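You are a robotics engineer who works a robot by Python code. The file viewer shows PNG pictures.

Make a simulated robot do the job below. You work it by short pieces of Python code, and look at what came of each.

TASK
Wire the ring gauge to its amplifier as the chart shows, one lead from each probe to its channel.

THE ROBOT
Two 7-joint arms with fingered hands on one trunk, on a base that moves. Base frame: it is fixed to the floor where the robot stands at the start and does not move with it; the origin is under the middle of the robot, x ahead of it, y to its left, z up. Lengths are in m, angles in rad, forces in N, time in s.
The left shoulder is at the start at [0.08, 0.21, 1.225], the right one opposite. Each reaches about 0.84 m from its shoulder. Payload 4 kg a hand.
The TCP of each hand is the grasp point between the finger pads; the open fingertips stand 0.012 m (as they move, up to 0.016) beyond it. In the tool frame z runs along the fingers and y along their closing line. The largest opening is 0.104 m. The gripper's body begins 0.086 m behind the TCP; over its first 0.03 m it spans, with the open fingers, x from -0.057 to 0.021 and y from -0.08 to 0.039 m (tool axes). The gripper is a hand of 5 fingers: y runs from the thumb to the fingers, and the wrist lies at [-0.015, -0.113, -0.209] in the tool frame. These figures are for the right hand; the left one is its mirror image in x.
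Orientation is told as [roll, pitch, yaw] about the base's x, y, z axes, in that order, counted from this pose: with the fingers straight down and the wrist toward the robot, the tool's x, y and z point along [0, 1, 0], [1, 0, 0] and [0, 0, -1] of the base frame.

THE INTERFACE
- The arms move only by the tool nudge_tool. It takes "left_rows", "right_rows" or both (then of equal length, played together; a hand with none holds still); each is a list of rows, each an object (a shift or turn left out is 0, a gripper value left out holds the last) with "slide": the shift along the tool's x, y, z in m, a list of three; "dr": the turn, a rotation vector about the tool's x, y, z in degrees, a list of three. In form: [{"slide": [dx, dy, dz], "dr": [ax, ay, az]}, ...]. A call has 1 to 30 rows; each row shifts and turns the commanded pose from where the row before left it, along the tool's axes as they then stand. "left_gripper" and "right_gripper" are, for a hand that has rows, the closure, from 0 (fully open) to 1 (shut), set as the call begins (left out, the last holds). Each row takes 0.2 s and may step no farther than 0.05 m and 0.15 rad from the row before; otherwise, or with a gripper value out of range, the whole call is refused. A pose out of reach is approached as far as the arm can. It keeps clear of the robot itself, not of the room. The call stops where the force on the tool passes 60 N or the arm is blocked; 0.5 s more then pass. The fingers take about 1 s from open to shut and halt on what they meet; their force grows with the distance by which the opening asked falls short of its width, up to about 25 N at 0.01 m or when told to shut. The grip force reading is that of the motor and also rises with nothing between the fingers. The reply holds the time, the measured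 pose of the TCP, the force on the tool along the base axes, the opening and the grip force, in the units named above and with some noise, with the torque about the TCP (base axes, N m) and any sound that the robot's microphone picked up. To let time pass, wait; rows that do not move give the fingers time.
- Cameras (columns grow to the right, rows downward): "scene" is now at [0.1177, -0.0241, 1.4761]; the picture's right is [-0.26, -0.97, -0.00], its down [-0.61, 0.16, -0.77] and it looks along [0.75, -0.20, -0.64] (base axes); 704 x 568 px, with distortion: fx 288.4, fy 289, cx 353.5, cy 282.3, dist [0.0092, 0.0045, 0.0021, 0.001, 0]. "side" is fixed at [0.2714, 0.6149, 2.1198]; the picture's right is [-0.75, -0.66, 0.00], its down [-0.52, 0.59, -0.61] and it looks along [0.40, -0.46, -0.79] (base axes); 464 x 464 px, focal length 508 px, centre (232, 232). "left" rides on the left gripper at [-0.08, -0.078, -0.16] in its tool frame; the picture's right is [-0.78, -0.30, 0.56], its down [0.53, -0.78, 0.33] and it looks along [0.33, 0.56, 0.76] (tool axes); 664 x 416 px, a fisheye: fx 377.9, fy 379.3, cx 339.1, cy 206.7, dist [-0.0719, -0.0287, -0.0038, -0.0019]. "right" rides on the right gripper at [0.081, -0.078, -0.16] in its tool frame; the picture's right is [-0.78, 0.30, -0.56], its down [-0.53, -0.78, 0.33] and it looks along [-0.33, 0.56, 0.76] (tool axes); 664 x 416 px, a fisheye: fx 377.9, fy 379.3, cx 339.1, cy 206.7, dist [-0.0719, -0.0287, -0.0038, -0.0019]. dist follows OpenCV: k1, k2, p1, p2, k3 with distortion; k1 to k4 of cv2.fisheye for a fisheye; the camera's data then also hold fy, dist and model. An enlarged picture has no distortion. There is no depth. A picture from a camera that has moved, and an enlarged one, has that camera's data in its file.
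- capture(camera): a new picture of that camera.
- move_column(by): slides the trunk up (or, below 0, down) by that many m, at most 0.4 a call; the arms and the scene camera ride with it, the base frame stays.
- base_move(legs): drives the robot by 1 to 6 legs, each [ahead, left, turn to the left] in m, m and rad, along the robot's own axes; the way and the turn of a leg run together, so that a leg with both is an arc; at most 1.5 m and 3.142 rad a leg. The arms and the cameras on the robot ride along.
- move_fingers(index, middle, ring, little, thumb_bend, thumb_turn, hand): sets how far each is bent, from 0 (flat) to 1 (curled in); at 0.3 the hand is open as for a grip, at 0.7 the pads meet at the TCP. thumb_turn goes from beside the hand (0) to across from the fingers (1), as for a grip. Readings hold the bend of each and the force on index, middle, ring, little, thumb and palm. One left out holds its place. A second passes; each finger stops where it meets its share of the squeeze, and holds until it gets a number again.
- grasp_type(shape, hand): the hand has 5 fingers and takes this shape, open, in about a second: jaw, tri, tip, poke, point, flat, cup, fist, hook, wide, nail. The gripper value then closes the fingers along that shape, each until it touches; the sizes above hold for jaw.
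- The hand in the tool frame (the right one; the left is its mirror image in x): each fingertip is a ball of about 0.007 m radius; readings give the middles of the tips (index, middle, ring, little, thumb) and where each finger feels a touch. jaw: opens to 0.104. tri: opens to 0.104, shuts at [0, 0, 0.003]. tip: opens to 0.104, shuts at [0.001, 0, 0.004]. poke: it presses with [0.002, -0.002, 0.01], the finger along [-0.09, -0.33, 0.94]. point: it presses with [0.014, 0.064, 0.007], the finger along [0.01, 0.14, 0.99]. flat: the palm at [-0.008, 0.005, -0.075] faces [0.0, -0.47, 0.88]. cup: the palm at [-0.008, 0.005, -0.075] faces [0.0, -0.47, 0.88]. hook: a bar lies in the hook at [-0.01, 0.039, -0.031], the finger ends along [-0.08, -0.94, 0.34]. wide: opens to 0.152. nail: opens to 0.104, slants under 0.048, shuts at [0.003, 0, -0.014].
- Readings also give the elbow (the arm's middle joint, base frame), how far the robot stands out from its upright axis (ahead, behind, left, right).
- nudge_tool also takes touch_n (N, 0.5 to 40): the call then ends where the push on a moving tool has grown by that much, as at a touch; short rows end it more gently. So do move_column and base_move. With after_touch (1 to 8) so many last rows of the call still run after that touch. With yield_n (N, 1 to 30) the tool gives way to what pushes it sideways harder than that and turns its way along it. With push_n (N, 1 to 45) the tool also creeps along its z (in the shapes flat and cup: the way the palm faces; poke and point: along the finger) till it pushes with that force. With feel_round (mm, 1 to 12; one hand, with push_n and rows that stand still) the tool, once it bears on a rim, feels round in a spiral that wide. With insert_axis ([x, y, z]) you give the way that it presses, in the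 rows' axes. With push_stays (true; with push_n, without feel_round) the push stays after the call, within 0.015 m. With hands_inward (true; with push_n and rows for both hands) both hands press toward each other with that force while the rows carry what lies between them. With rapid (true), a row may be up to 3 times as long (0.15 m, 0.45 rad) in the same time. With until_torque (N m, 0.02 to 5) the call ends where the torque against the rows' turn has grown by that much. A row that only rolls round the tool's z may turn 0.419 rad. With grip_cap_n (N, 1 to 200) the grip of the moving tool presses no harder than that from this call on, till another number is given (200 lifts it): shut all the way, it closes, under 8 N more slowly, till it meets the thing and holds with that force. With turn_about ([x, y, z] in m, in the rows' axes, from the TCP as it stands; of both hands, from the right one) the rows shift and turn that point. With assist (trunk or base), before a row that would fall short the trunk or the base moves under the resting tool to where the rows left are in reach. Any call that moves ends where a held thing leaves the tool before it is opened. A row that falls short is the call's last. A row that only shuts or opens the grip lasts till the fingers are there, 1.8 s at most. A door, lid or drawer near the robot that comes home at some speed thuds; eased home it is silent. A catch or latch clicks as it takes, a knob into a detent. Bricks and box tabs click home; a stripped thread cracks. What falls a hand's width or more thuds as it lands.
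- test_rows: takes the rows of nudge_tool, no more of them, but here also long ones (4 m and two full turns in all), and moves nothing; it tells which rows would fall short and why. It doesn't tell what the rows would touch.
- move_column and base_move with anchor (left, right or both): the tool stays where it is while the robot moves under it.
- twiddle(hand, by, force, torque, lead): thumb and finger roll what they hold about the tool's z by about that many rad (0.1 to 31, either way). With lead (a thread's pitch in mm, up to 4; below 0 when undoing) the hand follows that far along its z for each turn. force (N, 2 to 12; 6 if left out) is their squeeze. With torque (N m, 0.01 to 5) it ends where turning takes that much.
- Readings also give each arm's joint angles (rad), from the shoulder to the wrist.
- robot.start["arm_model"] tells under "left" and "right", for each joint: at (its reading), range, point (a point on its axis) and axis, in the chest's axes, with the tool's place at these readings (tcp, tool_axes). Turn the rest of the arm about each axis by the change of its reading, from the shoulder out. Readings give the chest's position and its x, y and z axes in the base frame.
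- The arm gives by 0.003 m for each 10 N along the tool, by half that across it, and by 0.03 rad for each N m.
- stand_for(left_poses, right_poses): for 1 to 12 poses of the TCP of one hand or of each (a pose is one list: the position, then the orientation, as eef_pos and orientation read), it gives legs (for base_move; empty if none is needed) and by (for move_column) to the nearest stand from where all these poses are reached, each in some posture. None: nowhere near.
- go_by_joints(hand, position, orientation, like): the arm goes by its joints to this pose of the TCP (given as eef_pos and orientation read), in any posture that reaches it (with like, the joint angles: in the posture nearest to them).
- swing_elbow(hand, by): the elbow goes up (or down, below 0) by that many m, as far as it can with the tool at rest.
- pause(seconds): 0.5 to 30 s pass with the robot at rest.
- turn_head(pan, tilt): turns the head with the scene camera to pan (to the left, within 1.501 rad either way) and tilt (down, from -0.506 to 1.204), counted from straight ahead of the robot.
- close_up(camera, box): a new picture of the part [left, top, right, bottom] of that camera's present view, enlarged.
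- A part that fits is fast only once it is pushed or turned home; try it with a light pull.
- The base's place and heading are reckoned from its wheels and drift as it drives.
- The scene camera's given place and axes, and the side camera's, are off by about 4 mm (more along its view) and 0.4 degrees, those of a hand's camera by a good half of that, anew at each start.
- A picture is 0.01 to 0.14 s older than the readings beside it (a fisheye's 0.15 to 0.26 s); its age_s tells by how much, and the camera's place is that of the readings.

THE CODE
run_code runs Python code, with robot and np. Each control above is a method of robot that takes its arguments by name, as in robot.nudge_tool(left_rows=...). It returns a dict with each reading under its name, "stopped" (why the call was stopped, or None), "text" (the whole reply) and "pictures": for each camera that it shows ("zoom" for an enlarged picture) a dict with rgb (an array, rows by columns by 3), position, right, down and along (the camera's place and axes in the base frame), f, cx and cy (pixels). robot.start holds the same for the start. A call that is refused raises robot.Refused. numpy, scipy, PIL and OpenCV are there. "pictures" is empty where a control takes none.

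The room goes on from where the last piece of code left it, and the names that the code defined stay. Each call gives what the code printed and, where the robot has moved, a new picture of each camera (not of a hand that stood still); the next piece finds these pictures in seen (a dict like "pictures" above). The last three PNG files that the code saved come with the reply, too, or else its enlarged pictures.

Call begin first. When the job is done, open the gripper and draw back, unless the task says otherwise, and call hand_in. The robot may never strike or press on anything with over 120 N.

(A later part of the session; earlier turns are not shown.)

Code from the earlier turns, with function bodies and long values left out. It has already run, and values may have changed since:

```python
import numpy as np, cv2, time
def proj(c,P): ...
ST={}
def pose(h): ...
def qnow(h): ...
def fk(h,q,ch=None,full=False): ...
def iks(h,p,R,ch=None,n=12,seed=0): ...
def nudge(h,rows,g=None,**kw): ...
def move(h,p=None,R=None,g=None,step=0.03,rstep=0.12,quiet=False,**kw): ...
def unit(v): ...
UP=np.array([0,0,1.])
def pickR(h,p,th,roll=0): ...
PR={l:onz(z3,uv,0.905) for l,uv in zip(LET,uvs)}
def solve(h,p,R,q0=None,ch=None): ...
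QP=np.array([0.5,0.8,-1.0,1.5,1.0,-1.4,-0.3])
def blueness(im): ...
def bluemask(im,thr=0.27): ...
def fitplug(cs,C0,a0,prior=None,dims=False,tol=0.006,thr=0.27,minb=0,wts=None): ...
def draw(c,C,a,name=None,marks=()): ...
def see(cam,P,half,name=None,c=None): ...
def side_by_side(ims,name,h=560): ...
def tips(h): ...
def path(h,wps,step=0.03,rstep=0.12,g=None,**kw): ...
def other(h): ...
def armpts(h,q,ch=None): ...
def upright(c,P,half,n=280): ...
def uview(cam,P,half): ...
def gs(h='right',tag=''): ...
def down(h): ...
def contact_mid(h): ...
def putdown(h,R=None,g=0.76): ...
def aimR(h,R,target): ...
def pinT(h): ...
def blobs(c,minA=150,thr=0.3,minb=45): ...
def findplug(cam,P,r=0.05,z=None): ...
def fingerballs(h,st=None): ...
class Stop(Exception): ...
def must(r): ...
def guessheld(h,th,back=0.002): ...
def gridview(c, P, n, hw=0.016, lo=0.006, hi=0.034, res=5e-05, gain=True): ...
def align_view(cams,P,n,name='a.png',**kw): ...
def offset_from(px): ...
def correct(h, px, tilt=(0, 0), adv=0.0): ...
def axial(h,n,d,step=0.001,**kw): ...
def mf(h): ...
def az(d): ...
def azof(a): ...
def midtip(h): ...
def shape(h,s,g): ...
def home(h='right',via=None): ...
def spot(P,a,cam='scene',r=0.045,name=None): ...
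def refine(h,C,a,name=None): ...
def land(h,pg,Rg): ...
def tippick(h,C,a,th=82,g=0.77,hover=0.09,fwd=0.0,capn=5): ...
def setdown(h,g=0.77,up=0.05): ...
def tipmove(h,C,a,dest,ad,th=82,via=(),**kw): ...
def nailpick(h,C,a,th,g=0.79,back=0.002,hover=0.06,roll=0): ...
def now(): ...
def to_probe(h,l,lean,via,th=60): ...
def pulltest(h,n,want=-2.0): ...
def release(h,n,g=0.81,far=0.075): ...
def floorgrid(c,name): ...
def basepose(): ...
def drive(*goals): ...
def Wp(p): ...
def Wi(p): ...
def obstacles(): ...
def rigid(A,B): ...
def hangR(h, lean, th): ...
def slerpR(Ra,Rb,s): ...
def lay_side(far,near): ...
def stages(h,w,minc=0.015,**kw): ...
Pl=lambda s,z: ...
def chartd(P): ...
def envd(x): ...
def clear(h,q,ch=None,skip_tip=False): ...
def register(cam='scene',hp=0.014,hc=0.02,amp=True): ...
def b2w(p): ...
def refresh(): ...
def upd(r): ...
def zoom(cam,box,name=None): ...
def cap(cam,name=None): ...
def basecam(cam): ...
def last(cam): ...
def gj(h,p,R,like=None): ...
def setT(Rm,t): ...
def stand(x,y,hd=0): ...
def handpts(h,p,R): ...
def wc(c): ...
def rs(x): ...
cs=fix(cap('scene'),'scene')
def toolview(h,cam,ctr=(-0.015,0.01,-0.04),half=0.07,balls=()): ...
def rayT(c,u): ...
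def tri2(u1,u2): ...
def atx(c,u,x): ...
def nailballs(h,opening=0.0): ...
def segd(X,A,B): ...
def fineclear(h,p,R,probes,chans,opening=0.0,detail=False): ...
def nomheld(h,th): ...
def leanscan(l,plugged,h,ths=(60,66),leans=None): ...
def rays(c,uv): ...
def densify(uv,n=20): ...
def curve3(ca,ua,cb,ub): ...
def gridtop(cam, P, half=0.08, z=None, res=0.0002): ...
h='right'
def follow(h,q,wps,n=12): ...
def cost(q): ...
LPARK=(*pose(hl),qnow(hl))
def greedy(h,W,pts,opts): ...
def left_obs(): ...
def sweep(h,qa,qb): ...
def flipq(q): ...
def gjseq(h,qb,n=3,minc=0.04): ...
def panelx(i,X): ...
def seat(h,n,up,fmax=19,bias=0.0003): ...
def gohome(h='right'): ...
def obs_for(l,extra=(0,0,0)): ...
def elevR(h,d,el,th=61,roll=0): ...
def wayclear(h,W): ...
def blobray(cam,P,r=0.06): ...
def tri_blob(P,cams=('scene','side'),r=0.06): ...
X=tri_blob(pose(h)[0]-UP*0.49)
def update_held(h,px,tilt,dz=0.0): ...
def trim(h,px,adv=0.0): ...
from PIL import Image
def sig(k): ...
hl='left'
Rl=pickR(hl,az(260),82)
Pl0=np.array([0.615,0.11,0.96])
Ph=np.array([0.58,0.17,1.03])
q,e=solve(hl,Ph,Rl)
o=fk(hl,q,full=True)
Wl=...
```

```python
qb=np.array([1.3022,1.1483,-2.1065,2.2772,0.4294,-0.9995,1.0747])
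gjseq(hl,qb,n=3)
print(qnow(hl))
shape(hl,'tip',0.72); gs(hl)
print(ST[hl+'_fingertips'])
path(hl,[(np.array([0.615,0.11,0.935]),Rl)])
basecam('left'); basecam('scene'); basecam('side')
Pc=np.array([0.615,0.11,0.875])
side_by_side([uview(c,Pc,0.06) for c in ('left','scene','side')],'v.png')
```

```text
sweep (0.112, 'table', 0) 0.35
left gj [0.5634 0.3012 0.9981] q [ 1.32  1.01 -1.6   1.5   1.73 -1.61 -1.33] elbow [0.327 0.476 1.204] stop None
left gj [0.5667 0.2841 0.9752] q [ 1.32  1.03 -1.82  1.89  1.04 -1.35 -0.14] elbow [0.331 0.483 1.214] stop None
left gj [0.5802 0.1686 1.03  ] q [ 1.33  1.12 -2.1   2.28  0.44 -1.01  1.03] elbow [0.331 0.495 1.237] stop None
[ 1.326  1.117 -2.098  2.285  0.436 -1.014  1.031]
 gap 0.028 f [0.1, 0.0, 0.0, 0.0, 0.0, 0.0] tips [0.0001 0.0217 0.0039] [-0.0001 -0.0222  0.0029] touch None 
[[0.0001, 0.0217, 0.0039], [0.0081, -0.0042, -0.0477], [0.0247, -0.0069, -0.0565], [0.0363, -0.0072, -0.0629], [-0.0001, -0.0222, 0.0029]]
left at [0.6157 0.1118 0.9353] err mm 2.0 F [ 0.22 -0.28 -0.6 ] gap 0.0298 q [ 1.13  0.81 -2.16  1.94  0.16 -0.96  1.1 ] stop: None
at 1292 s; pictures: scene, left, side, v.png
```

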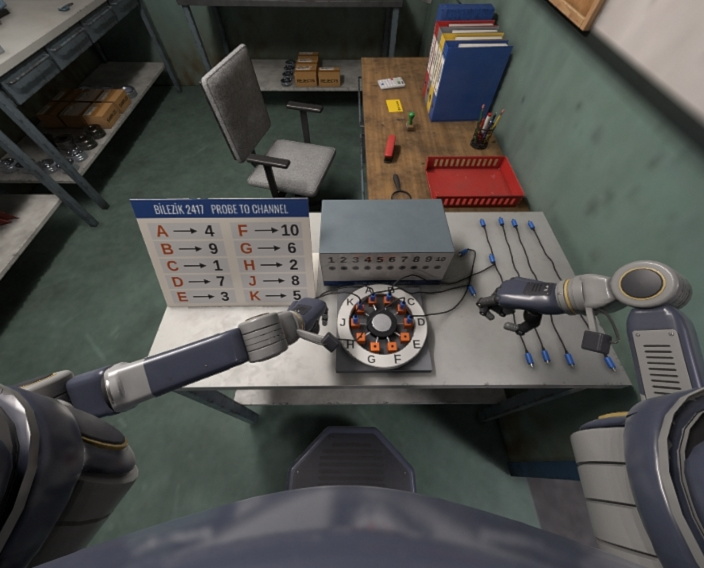

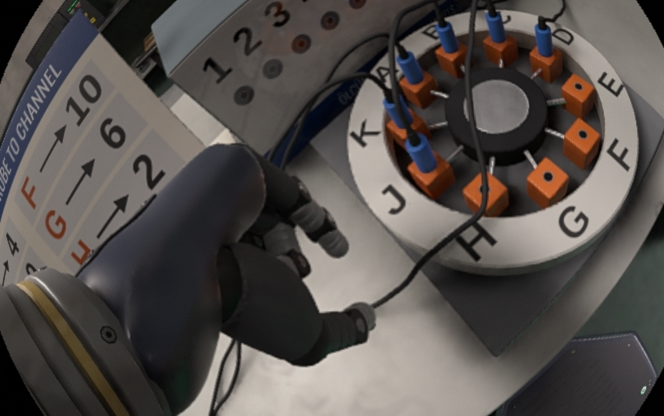

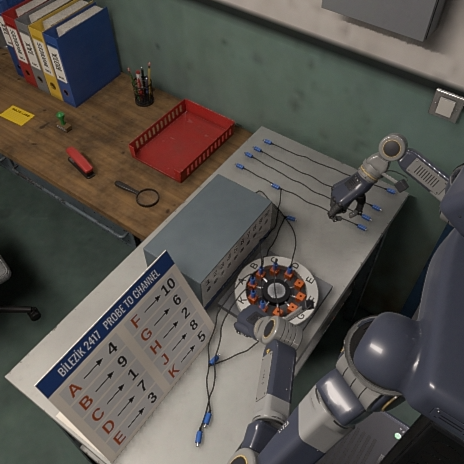

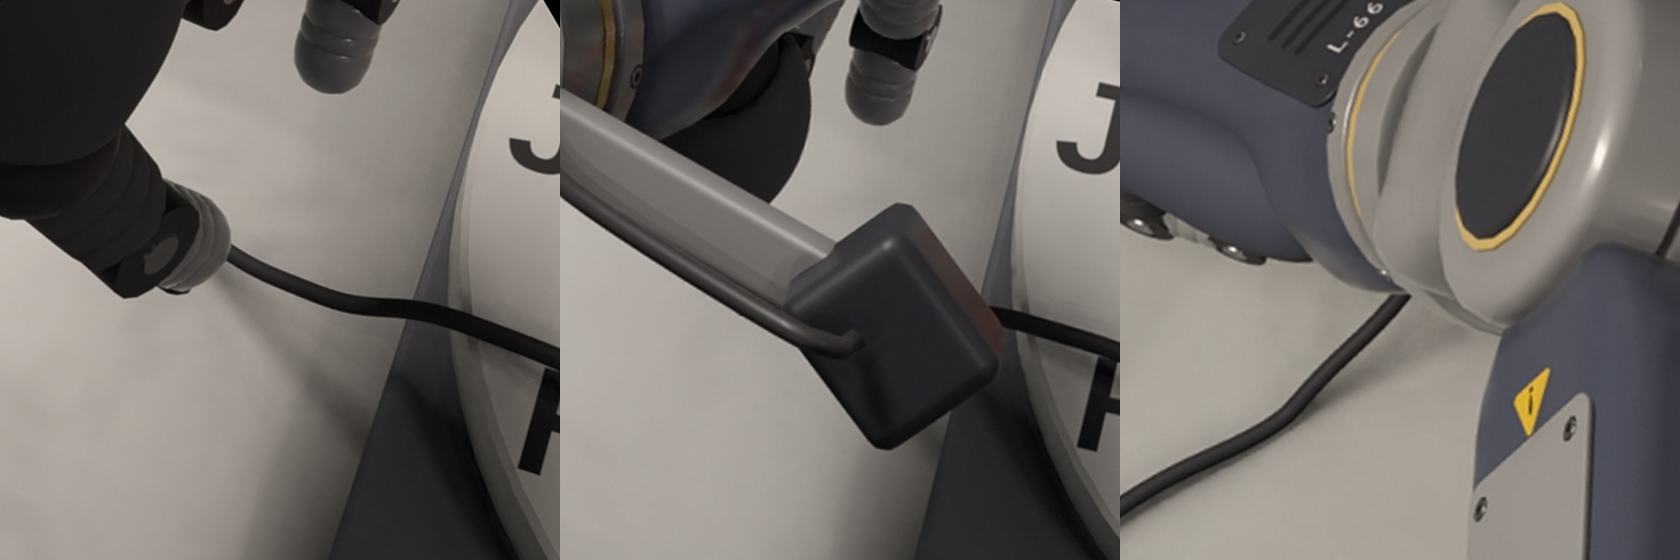

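```python
path(hl,[(np.array([0.613,0.104,0.90]),Rl)])
move(hl,np.array([0.613,0.104,0.8645]),Rl,step=0.005,touch_n=2.5)
print(tips(hl)); gs(hl)
basecam('left'); basecam('scene')
Pc=np.array([0.613,0.104,0.868])
side_by_side([uview(c,Pc,0.04) for c in ('left','scene')],'v.png')
```

```text
left at [0.6137 0.1054 0.9007] err mm 1.8 F [ 1.23 -0.3  -0.4 ] gap 0.0298 q [ 1.13  0.74 -2.22  1.84  0.07 -0.9   1.13] stop: None
left at [0.6126 0.1029 0.8649] err mm 1.2 deg 0.4 F [ 0.32 -0.27 -0.3 ] stop: None
(array([0.6338, 0.0985, 0.861 ]), array([0.5906, 0.1064, 0.862 ]))
 gap 0.0298 f [0.1, 0.0, 0.0, 0.1, 0.0, 0.0] tips [0.0001 0.0217 0.0039] [-0.0001 -0.0222  0.0029] touch None
at 1294 s; pictures: scene, left, side, v.png
```

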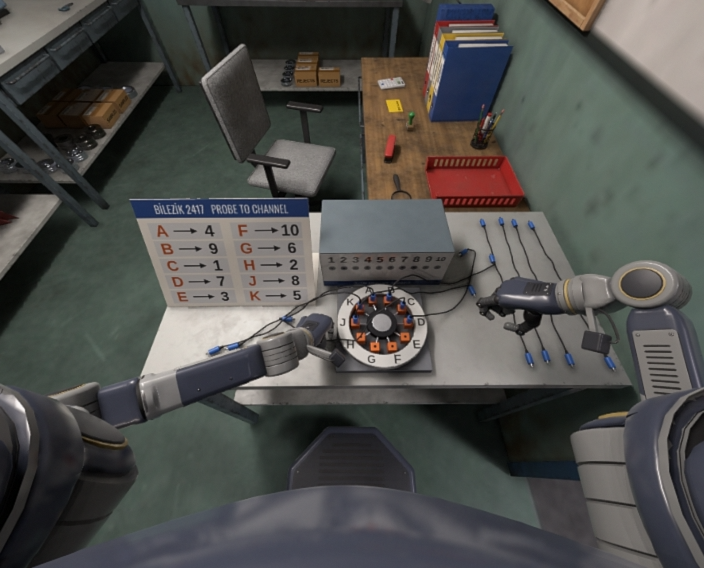

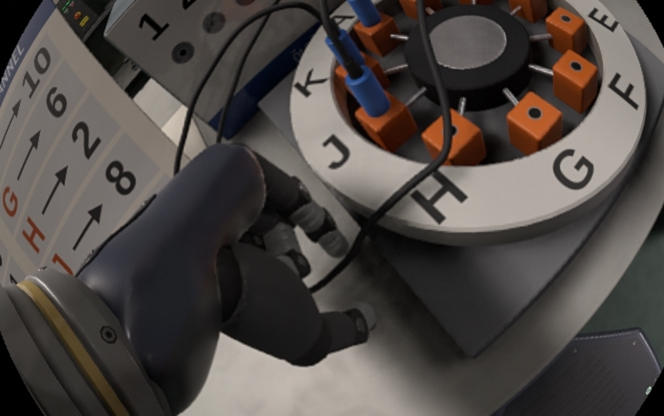

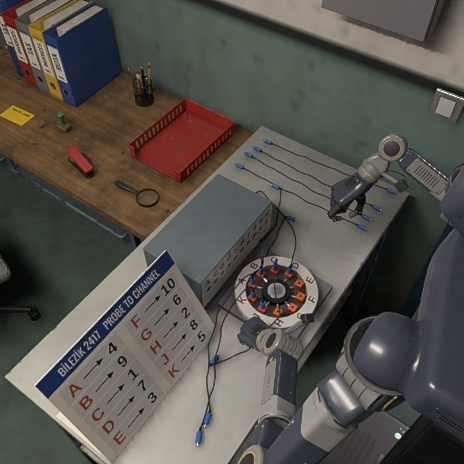

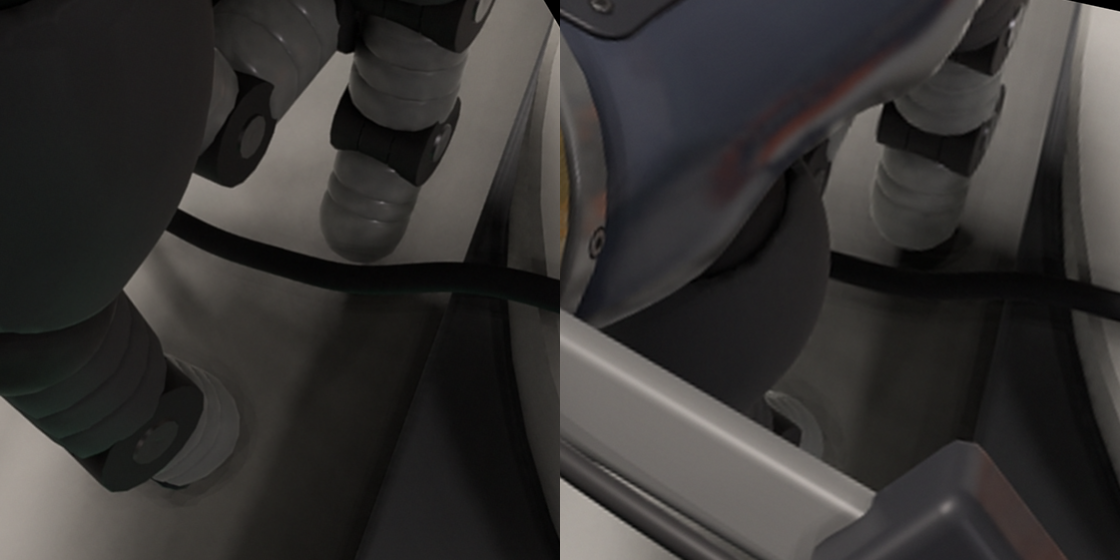

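```python
move(hl,np.array([0.613,0.104,0.8625]),Rl,step=0.002,touch_n=2.5)
nudge(hl,[{}]*5,g=1.0,grip_cap_n=4); gs(hl)
move(hl,np.array([0.612,0.104,0.90]),Rl,step=0.01); gs(hl)
basecam('left'); basecam('scene')
Pc=pose(hl)[0]
side_by_side([uview(c,Pc,0.04) for c in ('left','scene')],'v.png')
```

```text
left at [0.613  0.1036 0.8612] err mm 1.4 deg 0.4 F [-0.71  0.04  0.9 ] stop: stopped in row 2 (left hand): the force on the tool changed by as much as was asked; the commanded pose now lies on the row's line, as far along as the tool got
 gap 0.0001 f [0.1, 0.1, 0.0, 0.1, 0.0, 0.0] tips [-0.002   0.0037  0.0039] [ 0.     -0.0057  0.0038] touch None 
left at [0.6107 0.1048 0.9005] err mm 1.6 deg 0.2 F [-0.45  0.56  0.5 ] stop: None
 gap 0.0001 f [0.0, 0.0, 0.1, 0.0, 0.0, 0.1] tips [-0.0026  0.0014  0.004 ] [ 0.0001 -0.0074  0.004 ] touch None
at 1300 s; pictures: scene, left, side, v.png
```

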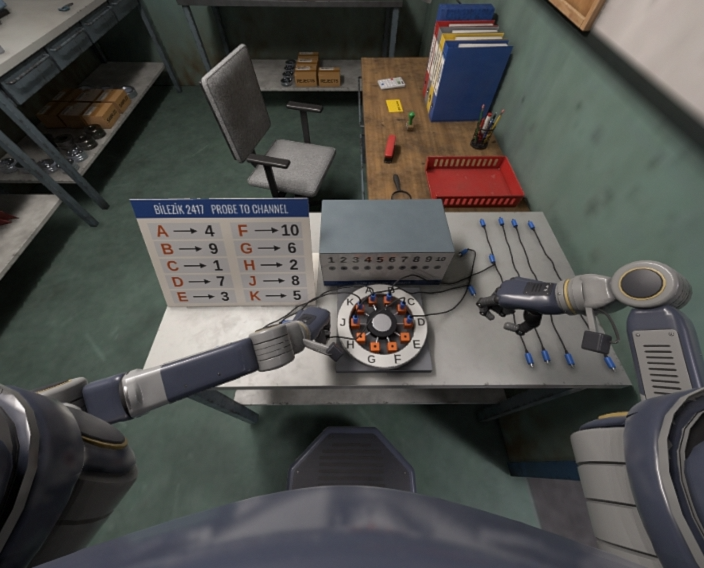

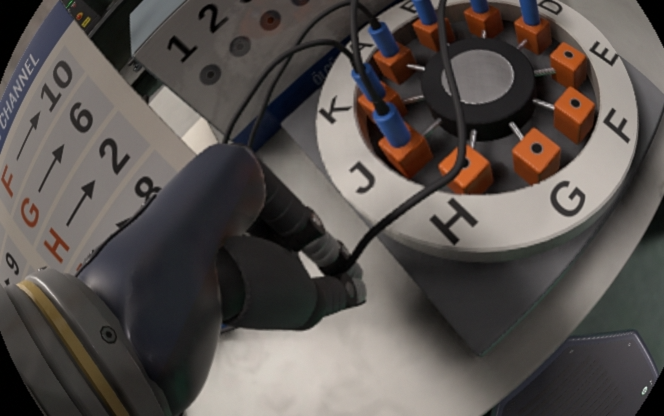

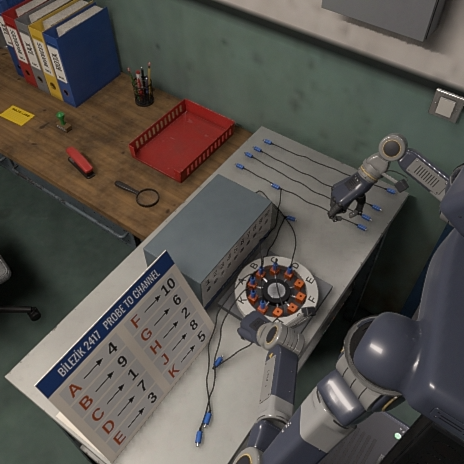

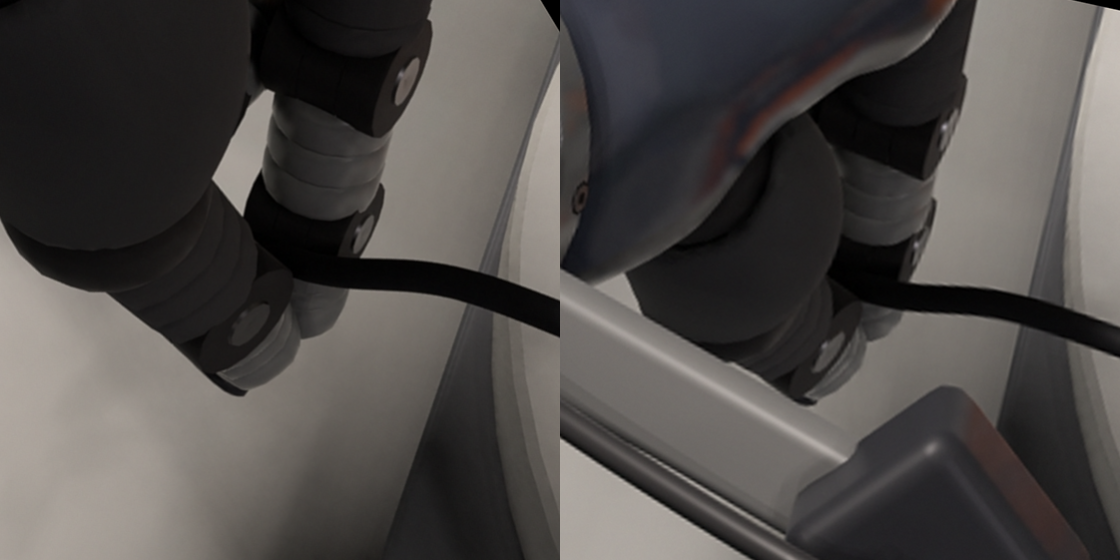

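```python
print(PR['C'])
move(hl,np.array([0.555,0.085,0.915]),Rl,step=0.008); gs(hl)
basecam('side'); basecam('scene')
Image.fromarray(np.hstack([gridtop('side',(0.63,0.19),0.115,res=0.00033),gridtop('scene',(0.63,0.19),0.115,res=0.00033)])).save('g.png')
```

```text
[ 0.7156 -0.0884  0.8955]
left at [0.5551 0.0849 0.9144] err mm 0.6 deg 0.2 F [ 0.55 -0.56  0.3 ] stop: None
 gap 0.0001 f [0.0, 0.0, 0.0, 0.0, 0.1, 0.0] tips [-0.0026  0.0014  0.004 ] [ 0.0012 -0.0069  0.0042] touch None
at 1302 s; pictures: scene, left, side, g.png
```

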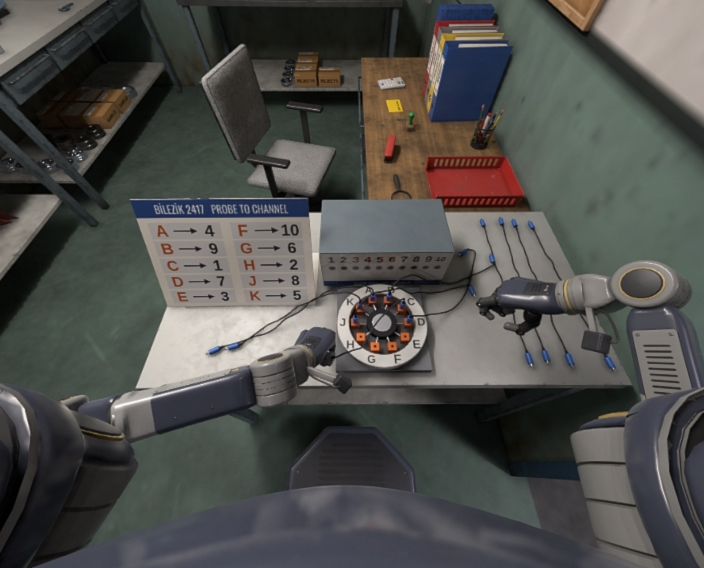

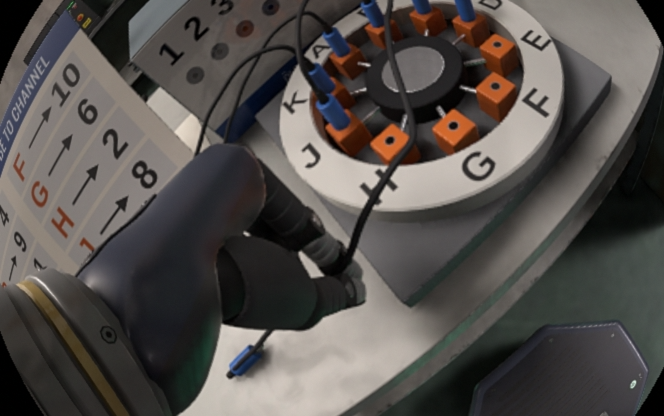

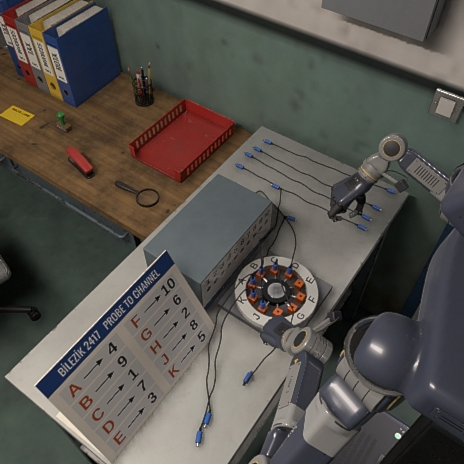

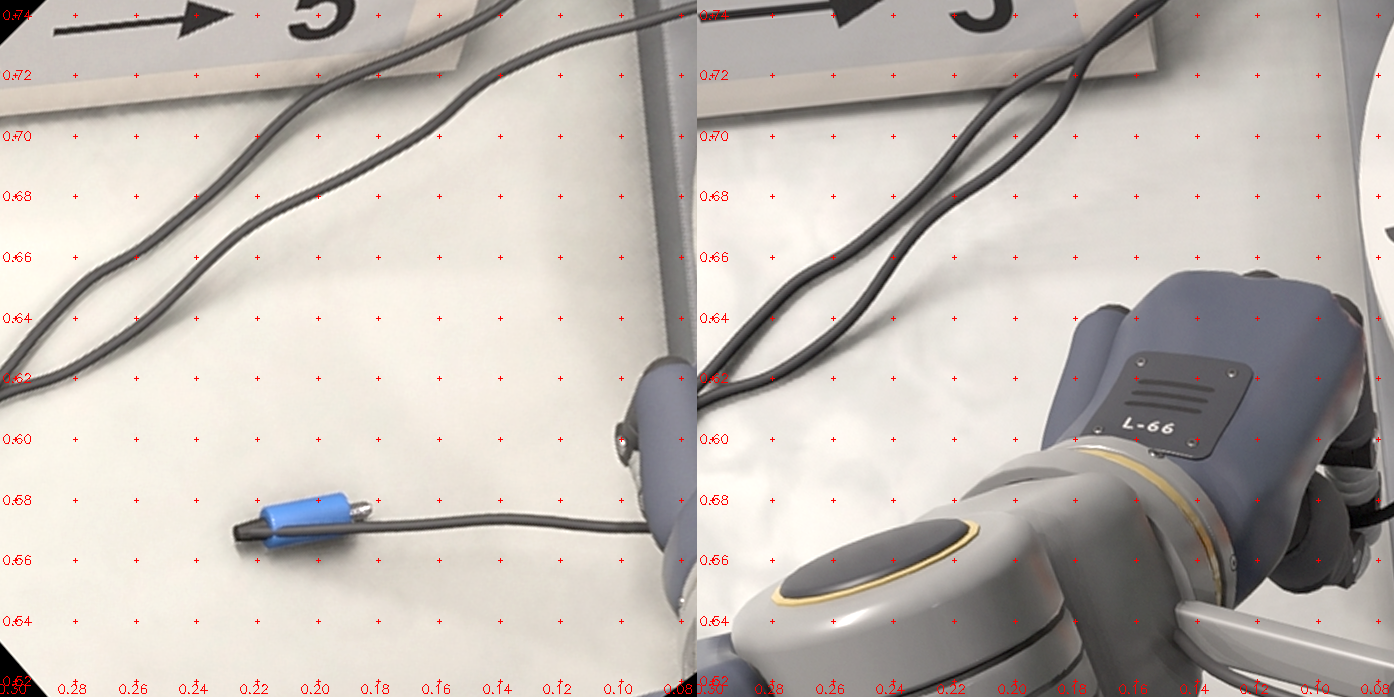

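```python
Rl2=pickR(hl,az(280),70,20)
W=[(np.array([0.57,0.11,0.98]),Rl),(np.array([0.59,0.125,1.08]),Rl2)]
print(follow(hl,qnow(hl),W))
path(hl,W,step=0.012,rstep=0.05); gs(hl)
upd(robot.pause(seconds=1.5))
basecam('side'); basecam('scene'); basecam('right')
Pc=np.array([0.59,0.14,1.0])
side_by_side([uview(c,Pc,0.13) for c in ('side','scene')],'v.png')
```

```text
(array([ 1.1677,  1.017 , -2.4173,  2.3964, -0.4385, -1.2963,  1.8417]), 0.15, (0.22, 'chart', 2))
left at [0.5918 0.1209 1.0793] err mm 4.5 F [ 4.34 -7.36 -4.6 ] gap 0.0001 q [ 1.47  0.81 -2.49  2.4  -0.47 -1.17  1.54] stop: None
 gap 0.0001 f [0.0, 0.0, 0.0, 0.0, 0.1, 0.1] tips [-0.0026  0.0014  0.004 ] [ 0.0005 -0.0072  0.0048] touch None
at 1311 s; pictures: scene, left, side, v.png
```

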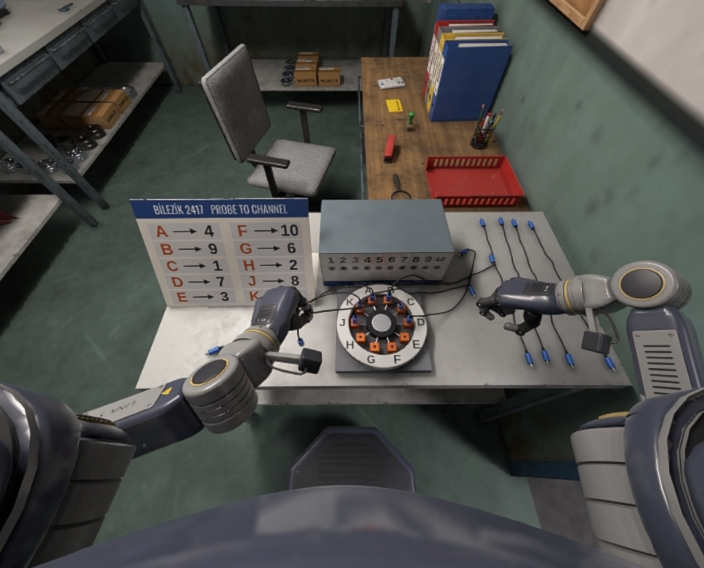

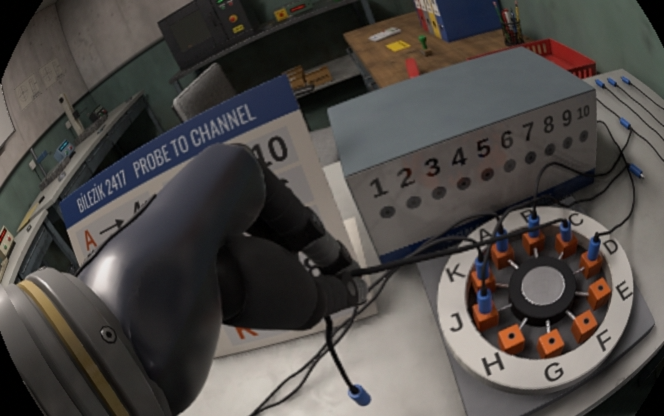

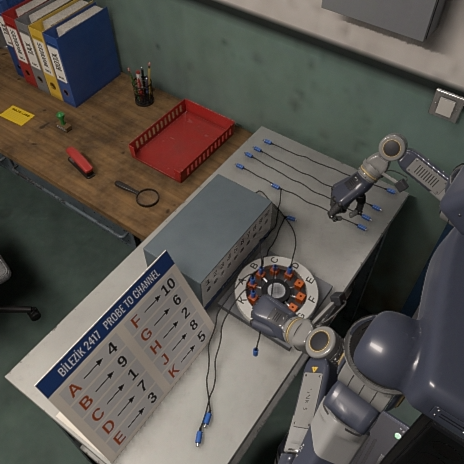

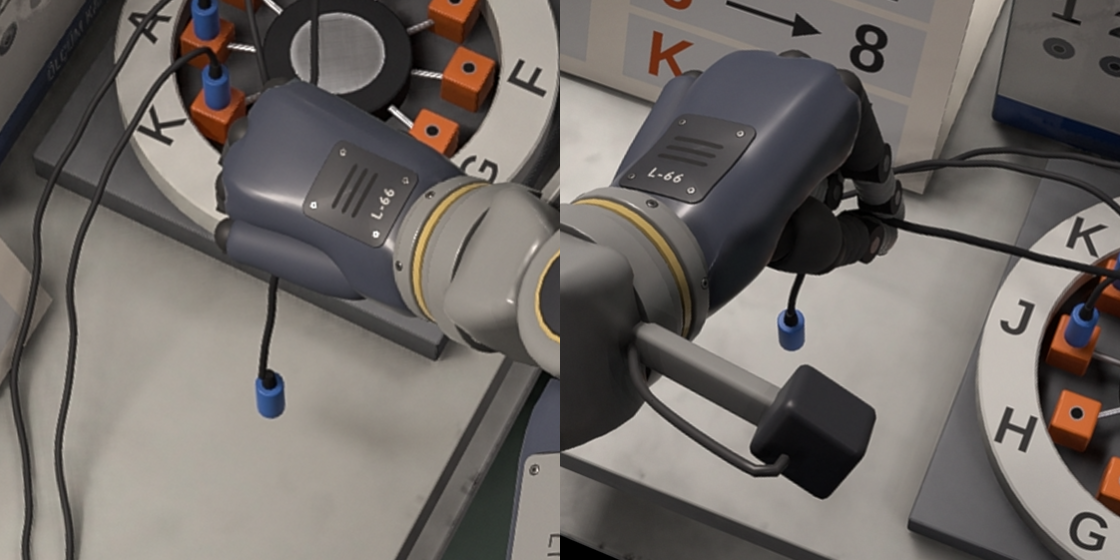

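```python
print(mf(hl))
p,R=pose(hl); d=unit(PR['C']+UP*0.04-p)
move(hl,p+d*0.02+np.array([0,0,0.0]),R,step=0.005)
upd(robot.pause(seconds=1.5)); print(mf(hl)); gs(hl)
basecam('side'); basecam('scene'); basecam('right'); basecam('left')
side_by_side([uview(c,PR['C']+UP*0.015,0.035) for c in ('side','scene','left')],'v.png')
X=tri_blob((0.59,0.14,0.95),cams=('scene','side','left'))
```

```text
[ 3.59 -5.95 -4.6 ]
left at [0.5992 0.1094 1.0718] err mm 4.2 deg 0.1 F [-0.17 -0.32 -0.3 ] stop: None
[ 0.05 -0.08 -0.29]
 gap 0.0001 f [0.0, 0.0, 0.0, 0.0, 0.0, 0.1] tips [-0.0026  0.0026  0.004 ] [ 0.0005 -0.0072  0.0048] touch None 
Traceback (most recent call last):
  File "code211", line 7, in <module>
    X=tri_blob((0.59,0.14,0.95),cams=('scene','side','left'))
  File "code191", line 9, in tri_blob
    basecam(cam); o,d,c=blobray(cam,P,r); M=np.eye(3)-np.outer(d,d); A+=M; b+=M@o; L.append((o,M))
                        ~~~~~~~^^^^^^^^^
  File "code191", line 5, in blobray
    return c['position'],rays(c,[cs[0]])[0],c
                                 ~~^^^
IndexError: list index out of range
at 1320 s; pictures: scene, left, side, v.png
```

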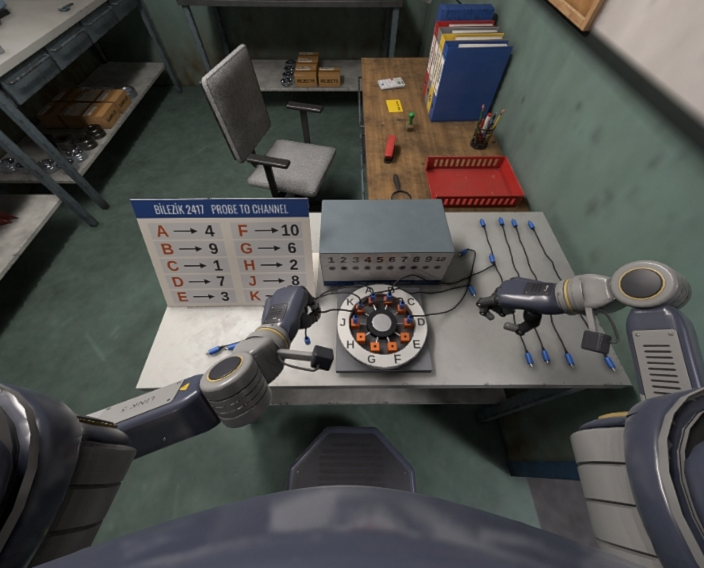

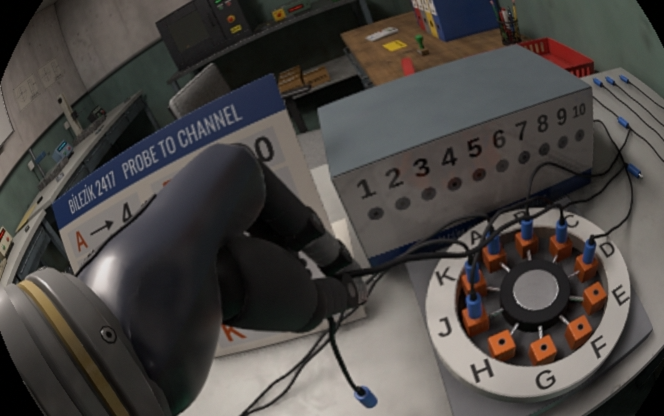

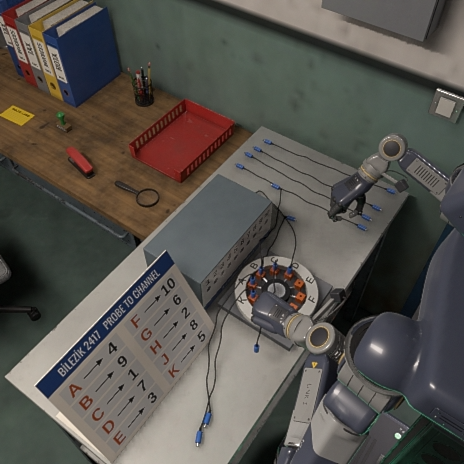

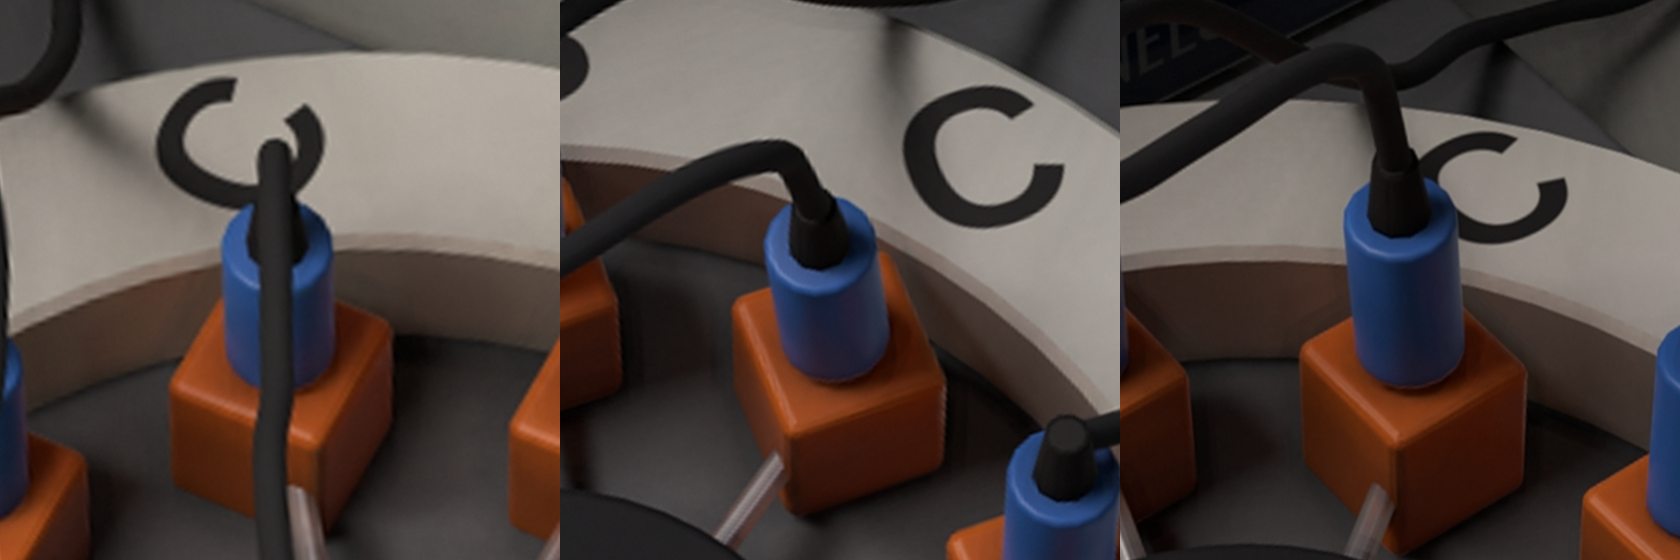

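```python
X=tri_blob((0.60,0.135,0.94),cams=('scene','side'))
h='right'
cs=[see(c,X,0.03) for c in ('scene','side')]
print(fitplug(cs,X,-UP))
side_by_side([upright(c,X,0.024) for c in cs],'v.png')
print(qnow(h))
def armgap(ha,qa,hb,qb):
    A=armpts(ha,qa); B=armpts(hb,qb)
    return A,B
o=armpts(h,qnow(h)); print(type(o),len(o),o[:2])
print(handpts(h,*pose(h)))
```

```text
Traceback (most recent call last):
  File "code212", line 1, in <module>
    X=tri_blob((0.60,0.135,0.94),cams=('scene','side'))
  File "code191", line 9, in tri_blob
    basecam(cam); o,d,c=blobray(cam,P,r); M=np.eye(3)-np.outer(d,d); A+=M; b+=M@o; L.append((o,M))
                        ~~~~~~~^^^^^^^^^
  File "code191", line 5, in blobray
    return c['position'],rays(c,[cs[0]])[0],c
                                 ~~^^^
IndexError: list index out of range
at 1320 s; pictures: 1749_zoom.png
```

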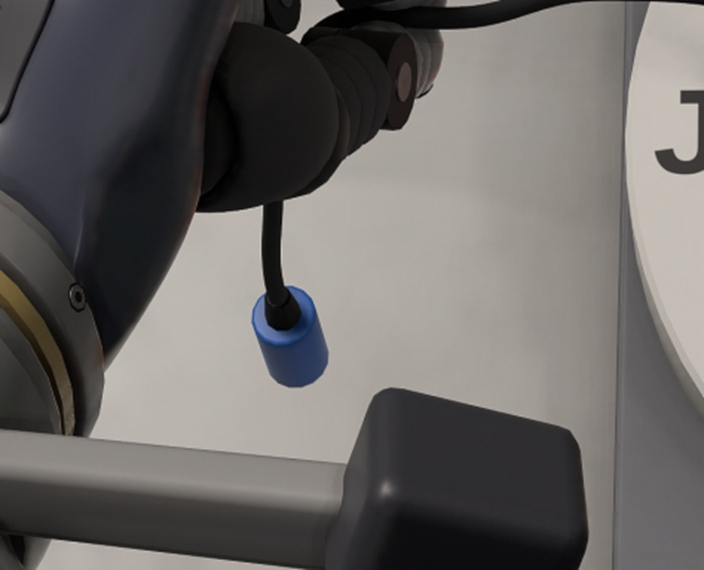

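```python
P_=np.array((0.60,0.135,0.94)); c=see('scene',P_,0.06); m=bluemask(c['rgb'],0.3); print(type(m), getattr(m,'dtype',None), np.shape(m), np.max(m), np.sum(m>0), c['f'], c.keys())
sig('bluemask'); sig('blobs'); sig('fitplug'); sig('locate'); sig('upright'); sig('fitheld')
print(proj(c,P_), (P_-c['position'])@c['along'])
```

```text
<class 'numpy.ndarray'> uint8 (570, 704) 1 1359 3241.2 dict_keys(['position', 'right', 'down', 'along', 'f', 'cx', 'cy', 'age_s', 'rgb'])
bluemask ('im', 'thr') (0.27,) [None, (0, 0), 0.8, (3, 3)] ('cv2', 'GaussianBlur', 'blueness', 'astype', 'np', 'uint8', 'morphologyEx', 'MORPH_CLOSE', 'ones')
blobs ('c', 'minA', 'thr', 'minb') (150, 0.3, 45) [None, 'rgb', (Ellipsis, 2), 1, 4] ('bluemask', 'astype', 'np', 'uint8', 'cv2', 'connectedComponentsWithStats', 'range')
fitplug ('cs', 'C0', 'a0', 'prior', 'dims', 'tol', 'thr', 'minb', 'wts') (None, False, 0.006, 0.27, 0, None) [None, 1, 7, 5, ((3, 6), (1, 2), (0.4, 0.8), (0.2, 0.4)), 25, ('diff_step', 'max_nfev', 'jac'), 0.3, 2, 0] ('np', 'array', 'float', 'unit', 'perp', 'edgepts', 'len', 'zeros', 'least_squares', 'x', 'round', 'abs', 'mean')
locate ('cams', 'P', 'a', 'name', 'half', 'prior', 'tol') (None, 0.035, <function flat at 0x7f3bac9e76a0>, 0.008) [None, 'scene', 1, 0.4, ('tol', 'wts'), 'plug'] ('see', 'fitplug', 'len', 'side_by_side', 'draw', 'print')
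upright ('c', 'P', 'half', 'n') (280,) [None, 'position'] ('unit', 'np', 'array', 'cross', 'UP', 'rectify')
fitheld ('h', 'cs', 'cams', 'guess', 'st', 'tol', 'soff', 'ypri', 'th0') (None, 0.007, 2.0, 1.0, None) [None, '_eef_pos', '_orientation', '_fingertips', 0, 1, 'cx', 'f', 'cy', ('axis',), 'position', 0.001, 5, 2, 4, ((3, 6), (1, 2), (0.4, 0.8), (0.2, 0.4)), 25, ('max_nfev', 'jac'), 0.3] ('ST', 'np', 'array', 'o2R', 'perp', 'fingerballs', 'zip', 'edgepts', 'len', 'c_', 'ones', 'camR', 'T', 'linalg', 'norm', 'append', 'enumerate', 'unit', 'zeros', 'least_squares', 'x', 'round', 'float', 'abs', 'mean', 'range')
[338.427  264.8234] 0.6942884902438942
at 1320 s; pictures: 1751_zoom.png
```

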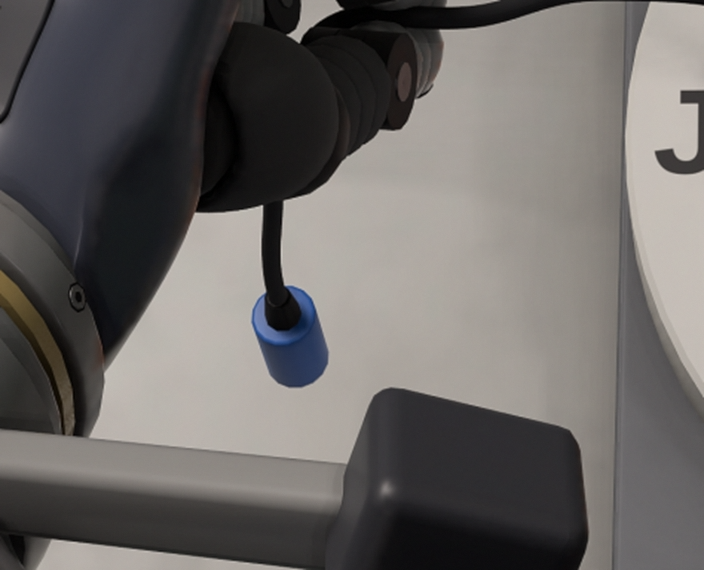

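```python
b=blueness(c['rgb']); print(np.round(b[300:385:12,260:325:10],2)); print(np.round(b[100:200:30,60:200:30],2))
THR={'scene':0.2,'side':0.24,'left':0.24,'right':0.24}
def blobray(cam,P,r=0.06):
    c=see(cam,np.array(P),r); m=bluemask(c['rgb'],THR[cam])&(c['rgb'][...,2]>35).astype(np.uint8); k,lab,st,cen=cv2.connectedComponentsWithStats(m)
    mm=c['f']/((np.array(P)-c['position'])@c['along']); u0=np.array(proj(c,P)).ravel()
    cs=[cen[i] for i in range(1,k) if (0.007*mm)**2<st[i,4]<(0.028*mm)**2]; cs.sort(key=lambda u:np.linalg.norm(u-u0))
    return c['position'],rays(c,[cs[0]])[0],c
X=tri_blob((0.60,0.135,0.94),cams=('scene','side'))
cs=[see(c_,X,0.03) for c_ in ('scene','side')]
o=fitplug(cs,X,-UP,thr=0.2); print(o)
side_by_side([draw(c_,o[0],o[1]) for c_ in cs],'v.png')
o_=armpts(h,qnow(h)); print(type(o_),len(o_),o_[:2])
print(handpts(h,*pose(h)))
```

```text
[[ 0.24 -0.01  0.   -0.03  0.32  0.48 -0.03]
 [ 0.19  0.    0.   -0.04  0.2   0.37 -0.03]
 [ 0.21  0.12 -0.02 -0.02  0.52  0.41  0.02]
 [ 0.43  0.24  0.28  0.31  0.37  0.31  0.2 ]
 [ 0.03  0.18  0.28  0.32  0.3   0.32  0.23]
 [-0.03  0.15  0.22  0.26  0.29  0.29  0.26]
 [-0.03  0.09  0.17  0.24  0.26  0.29  0.26]
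 [-0.03 -0.04  0.    0.21  0.25  0.01 -0.03]]
[[0.07 0.06 0.05 0.03 0.03]
 [0.07 0.06 0.05 0.06 0.03]
 [0.07 0.06 0.04 0.07 0.01]
 [0.06 0.05 0.07 0.05 0.02]]
blob [0.5939 0.1473 0.9094] miss mm [np.float64(0.4), np.float64(0.4)]
(array([0.5929, 0.1475, 0.9144]), array([-0.0062,  0.001 , -1.    ]), [(163, 0.39), (231, 0.55)])
<class 'list'> 13 [(array([ 0.6167, -0.2601,  1.0375]), 0.008), (array([ 0.6342, -0.23  ,  1.1118]), 0.016)]
[(array([ 0.6214, -0.2614,  1.0353]), 0.008), (array([ 0.6392, -0.2313,  1.1096]), 0.016), (array([ 0.6043, -0.3035,  1.109 ]), 0.018), (array([ 0.6742, -0.2689,  1.0853]), 0.012), (array([ 0.6277, -0.2998,  1.1476]), 0.04), (array([ 0.5246, -0.2956,  1.2056]), 0.028), (array([ 0.5934, -0.376 ,  1.2461]), 0.05)]
at 1320 s; pictures: v.png
```

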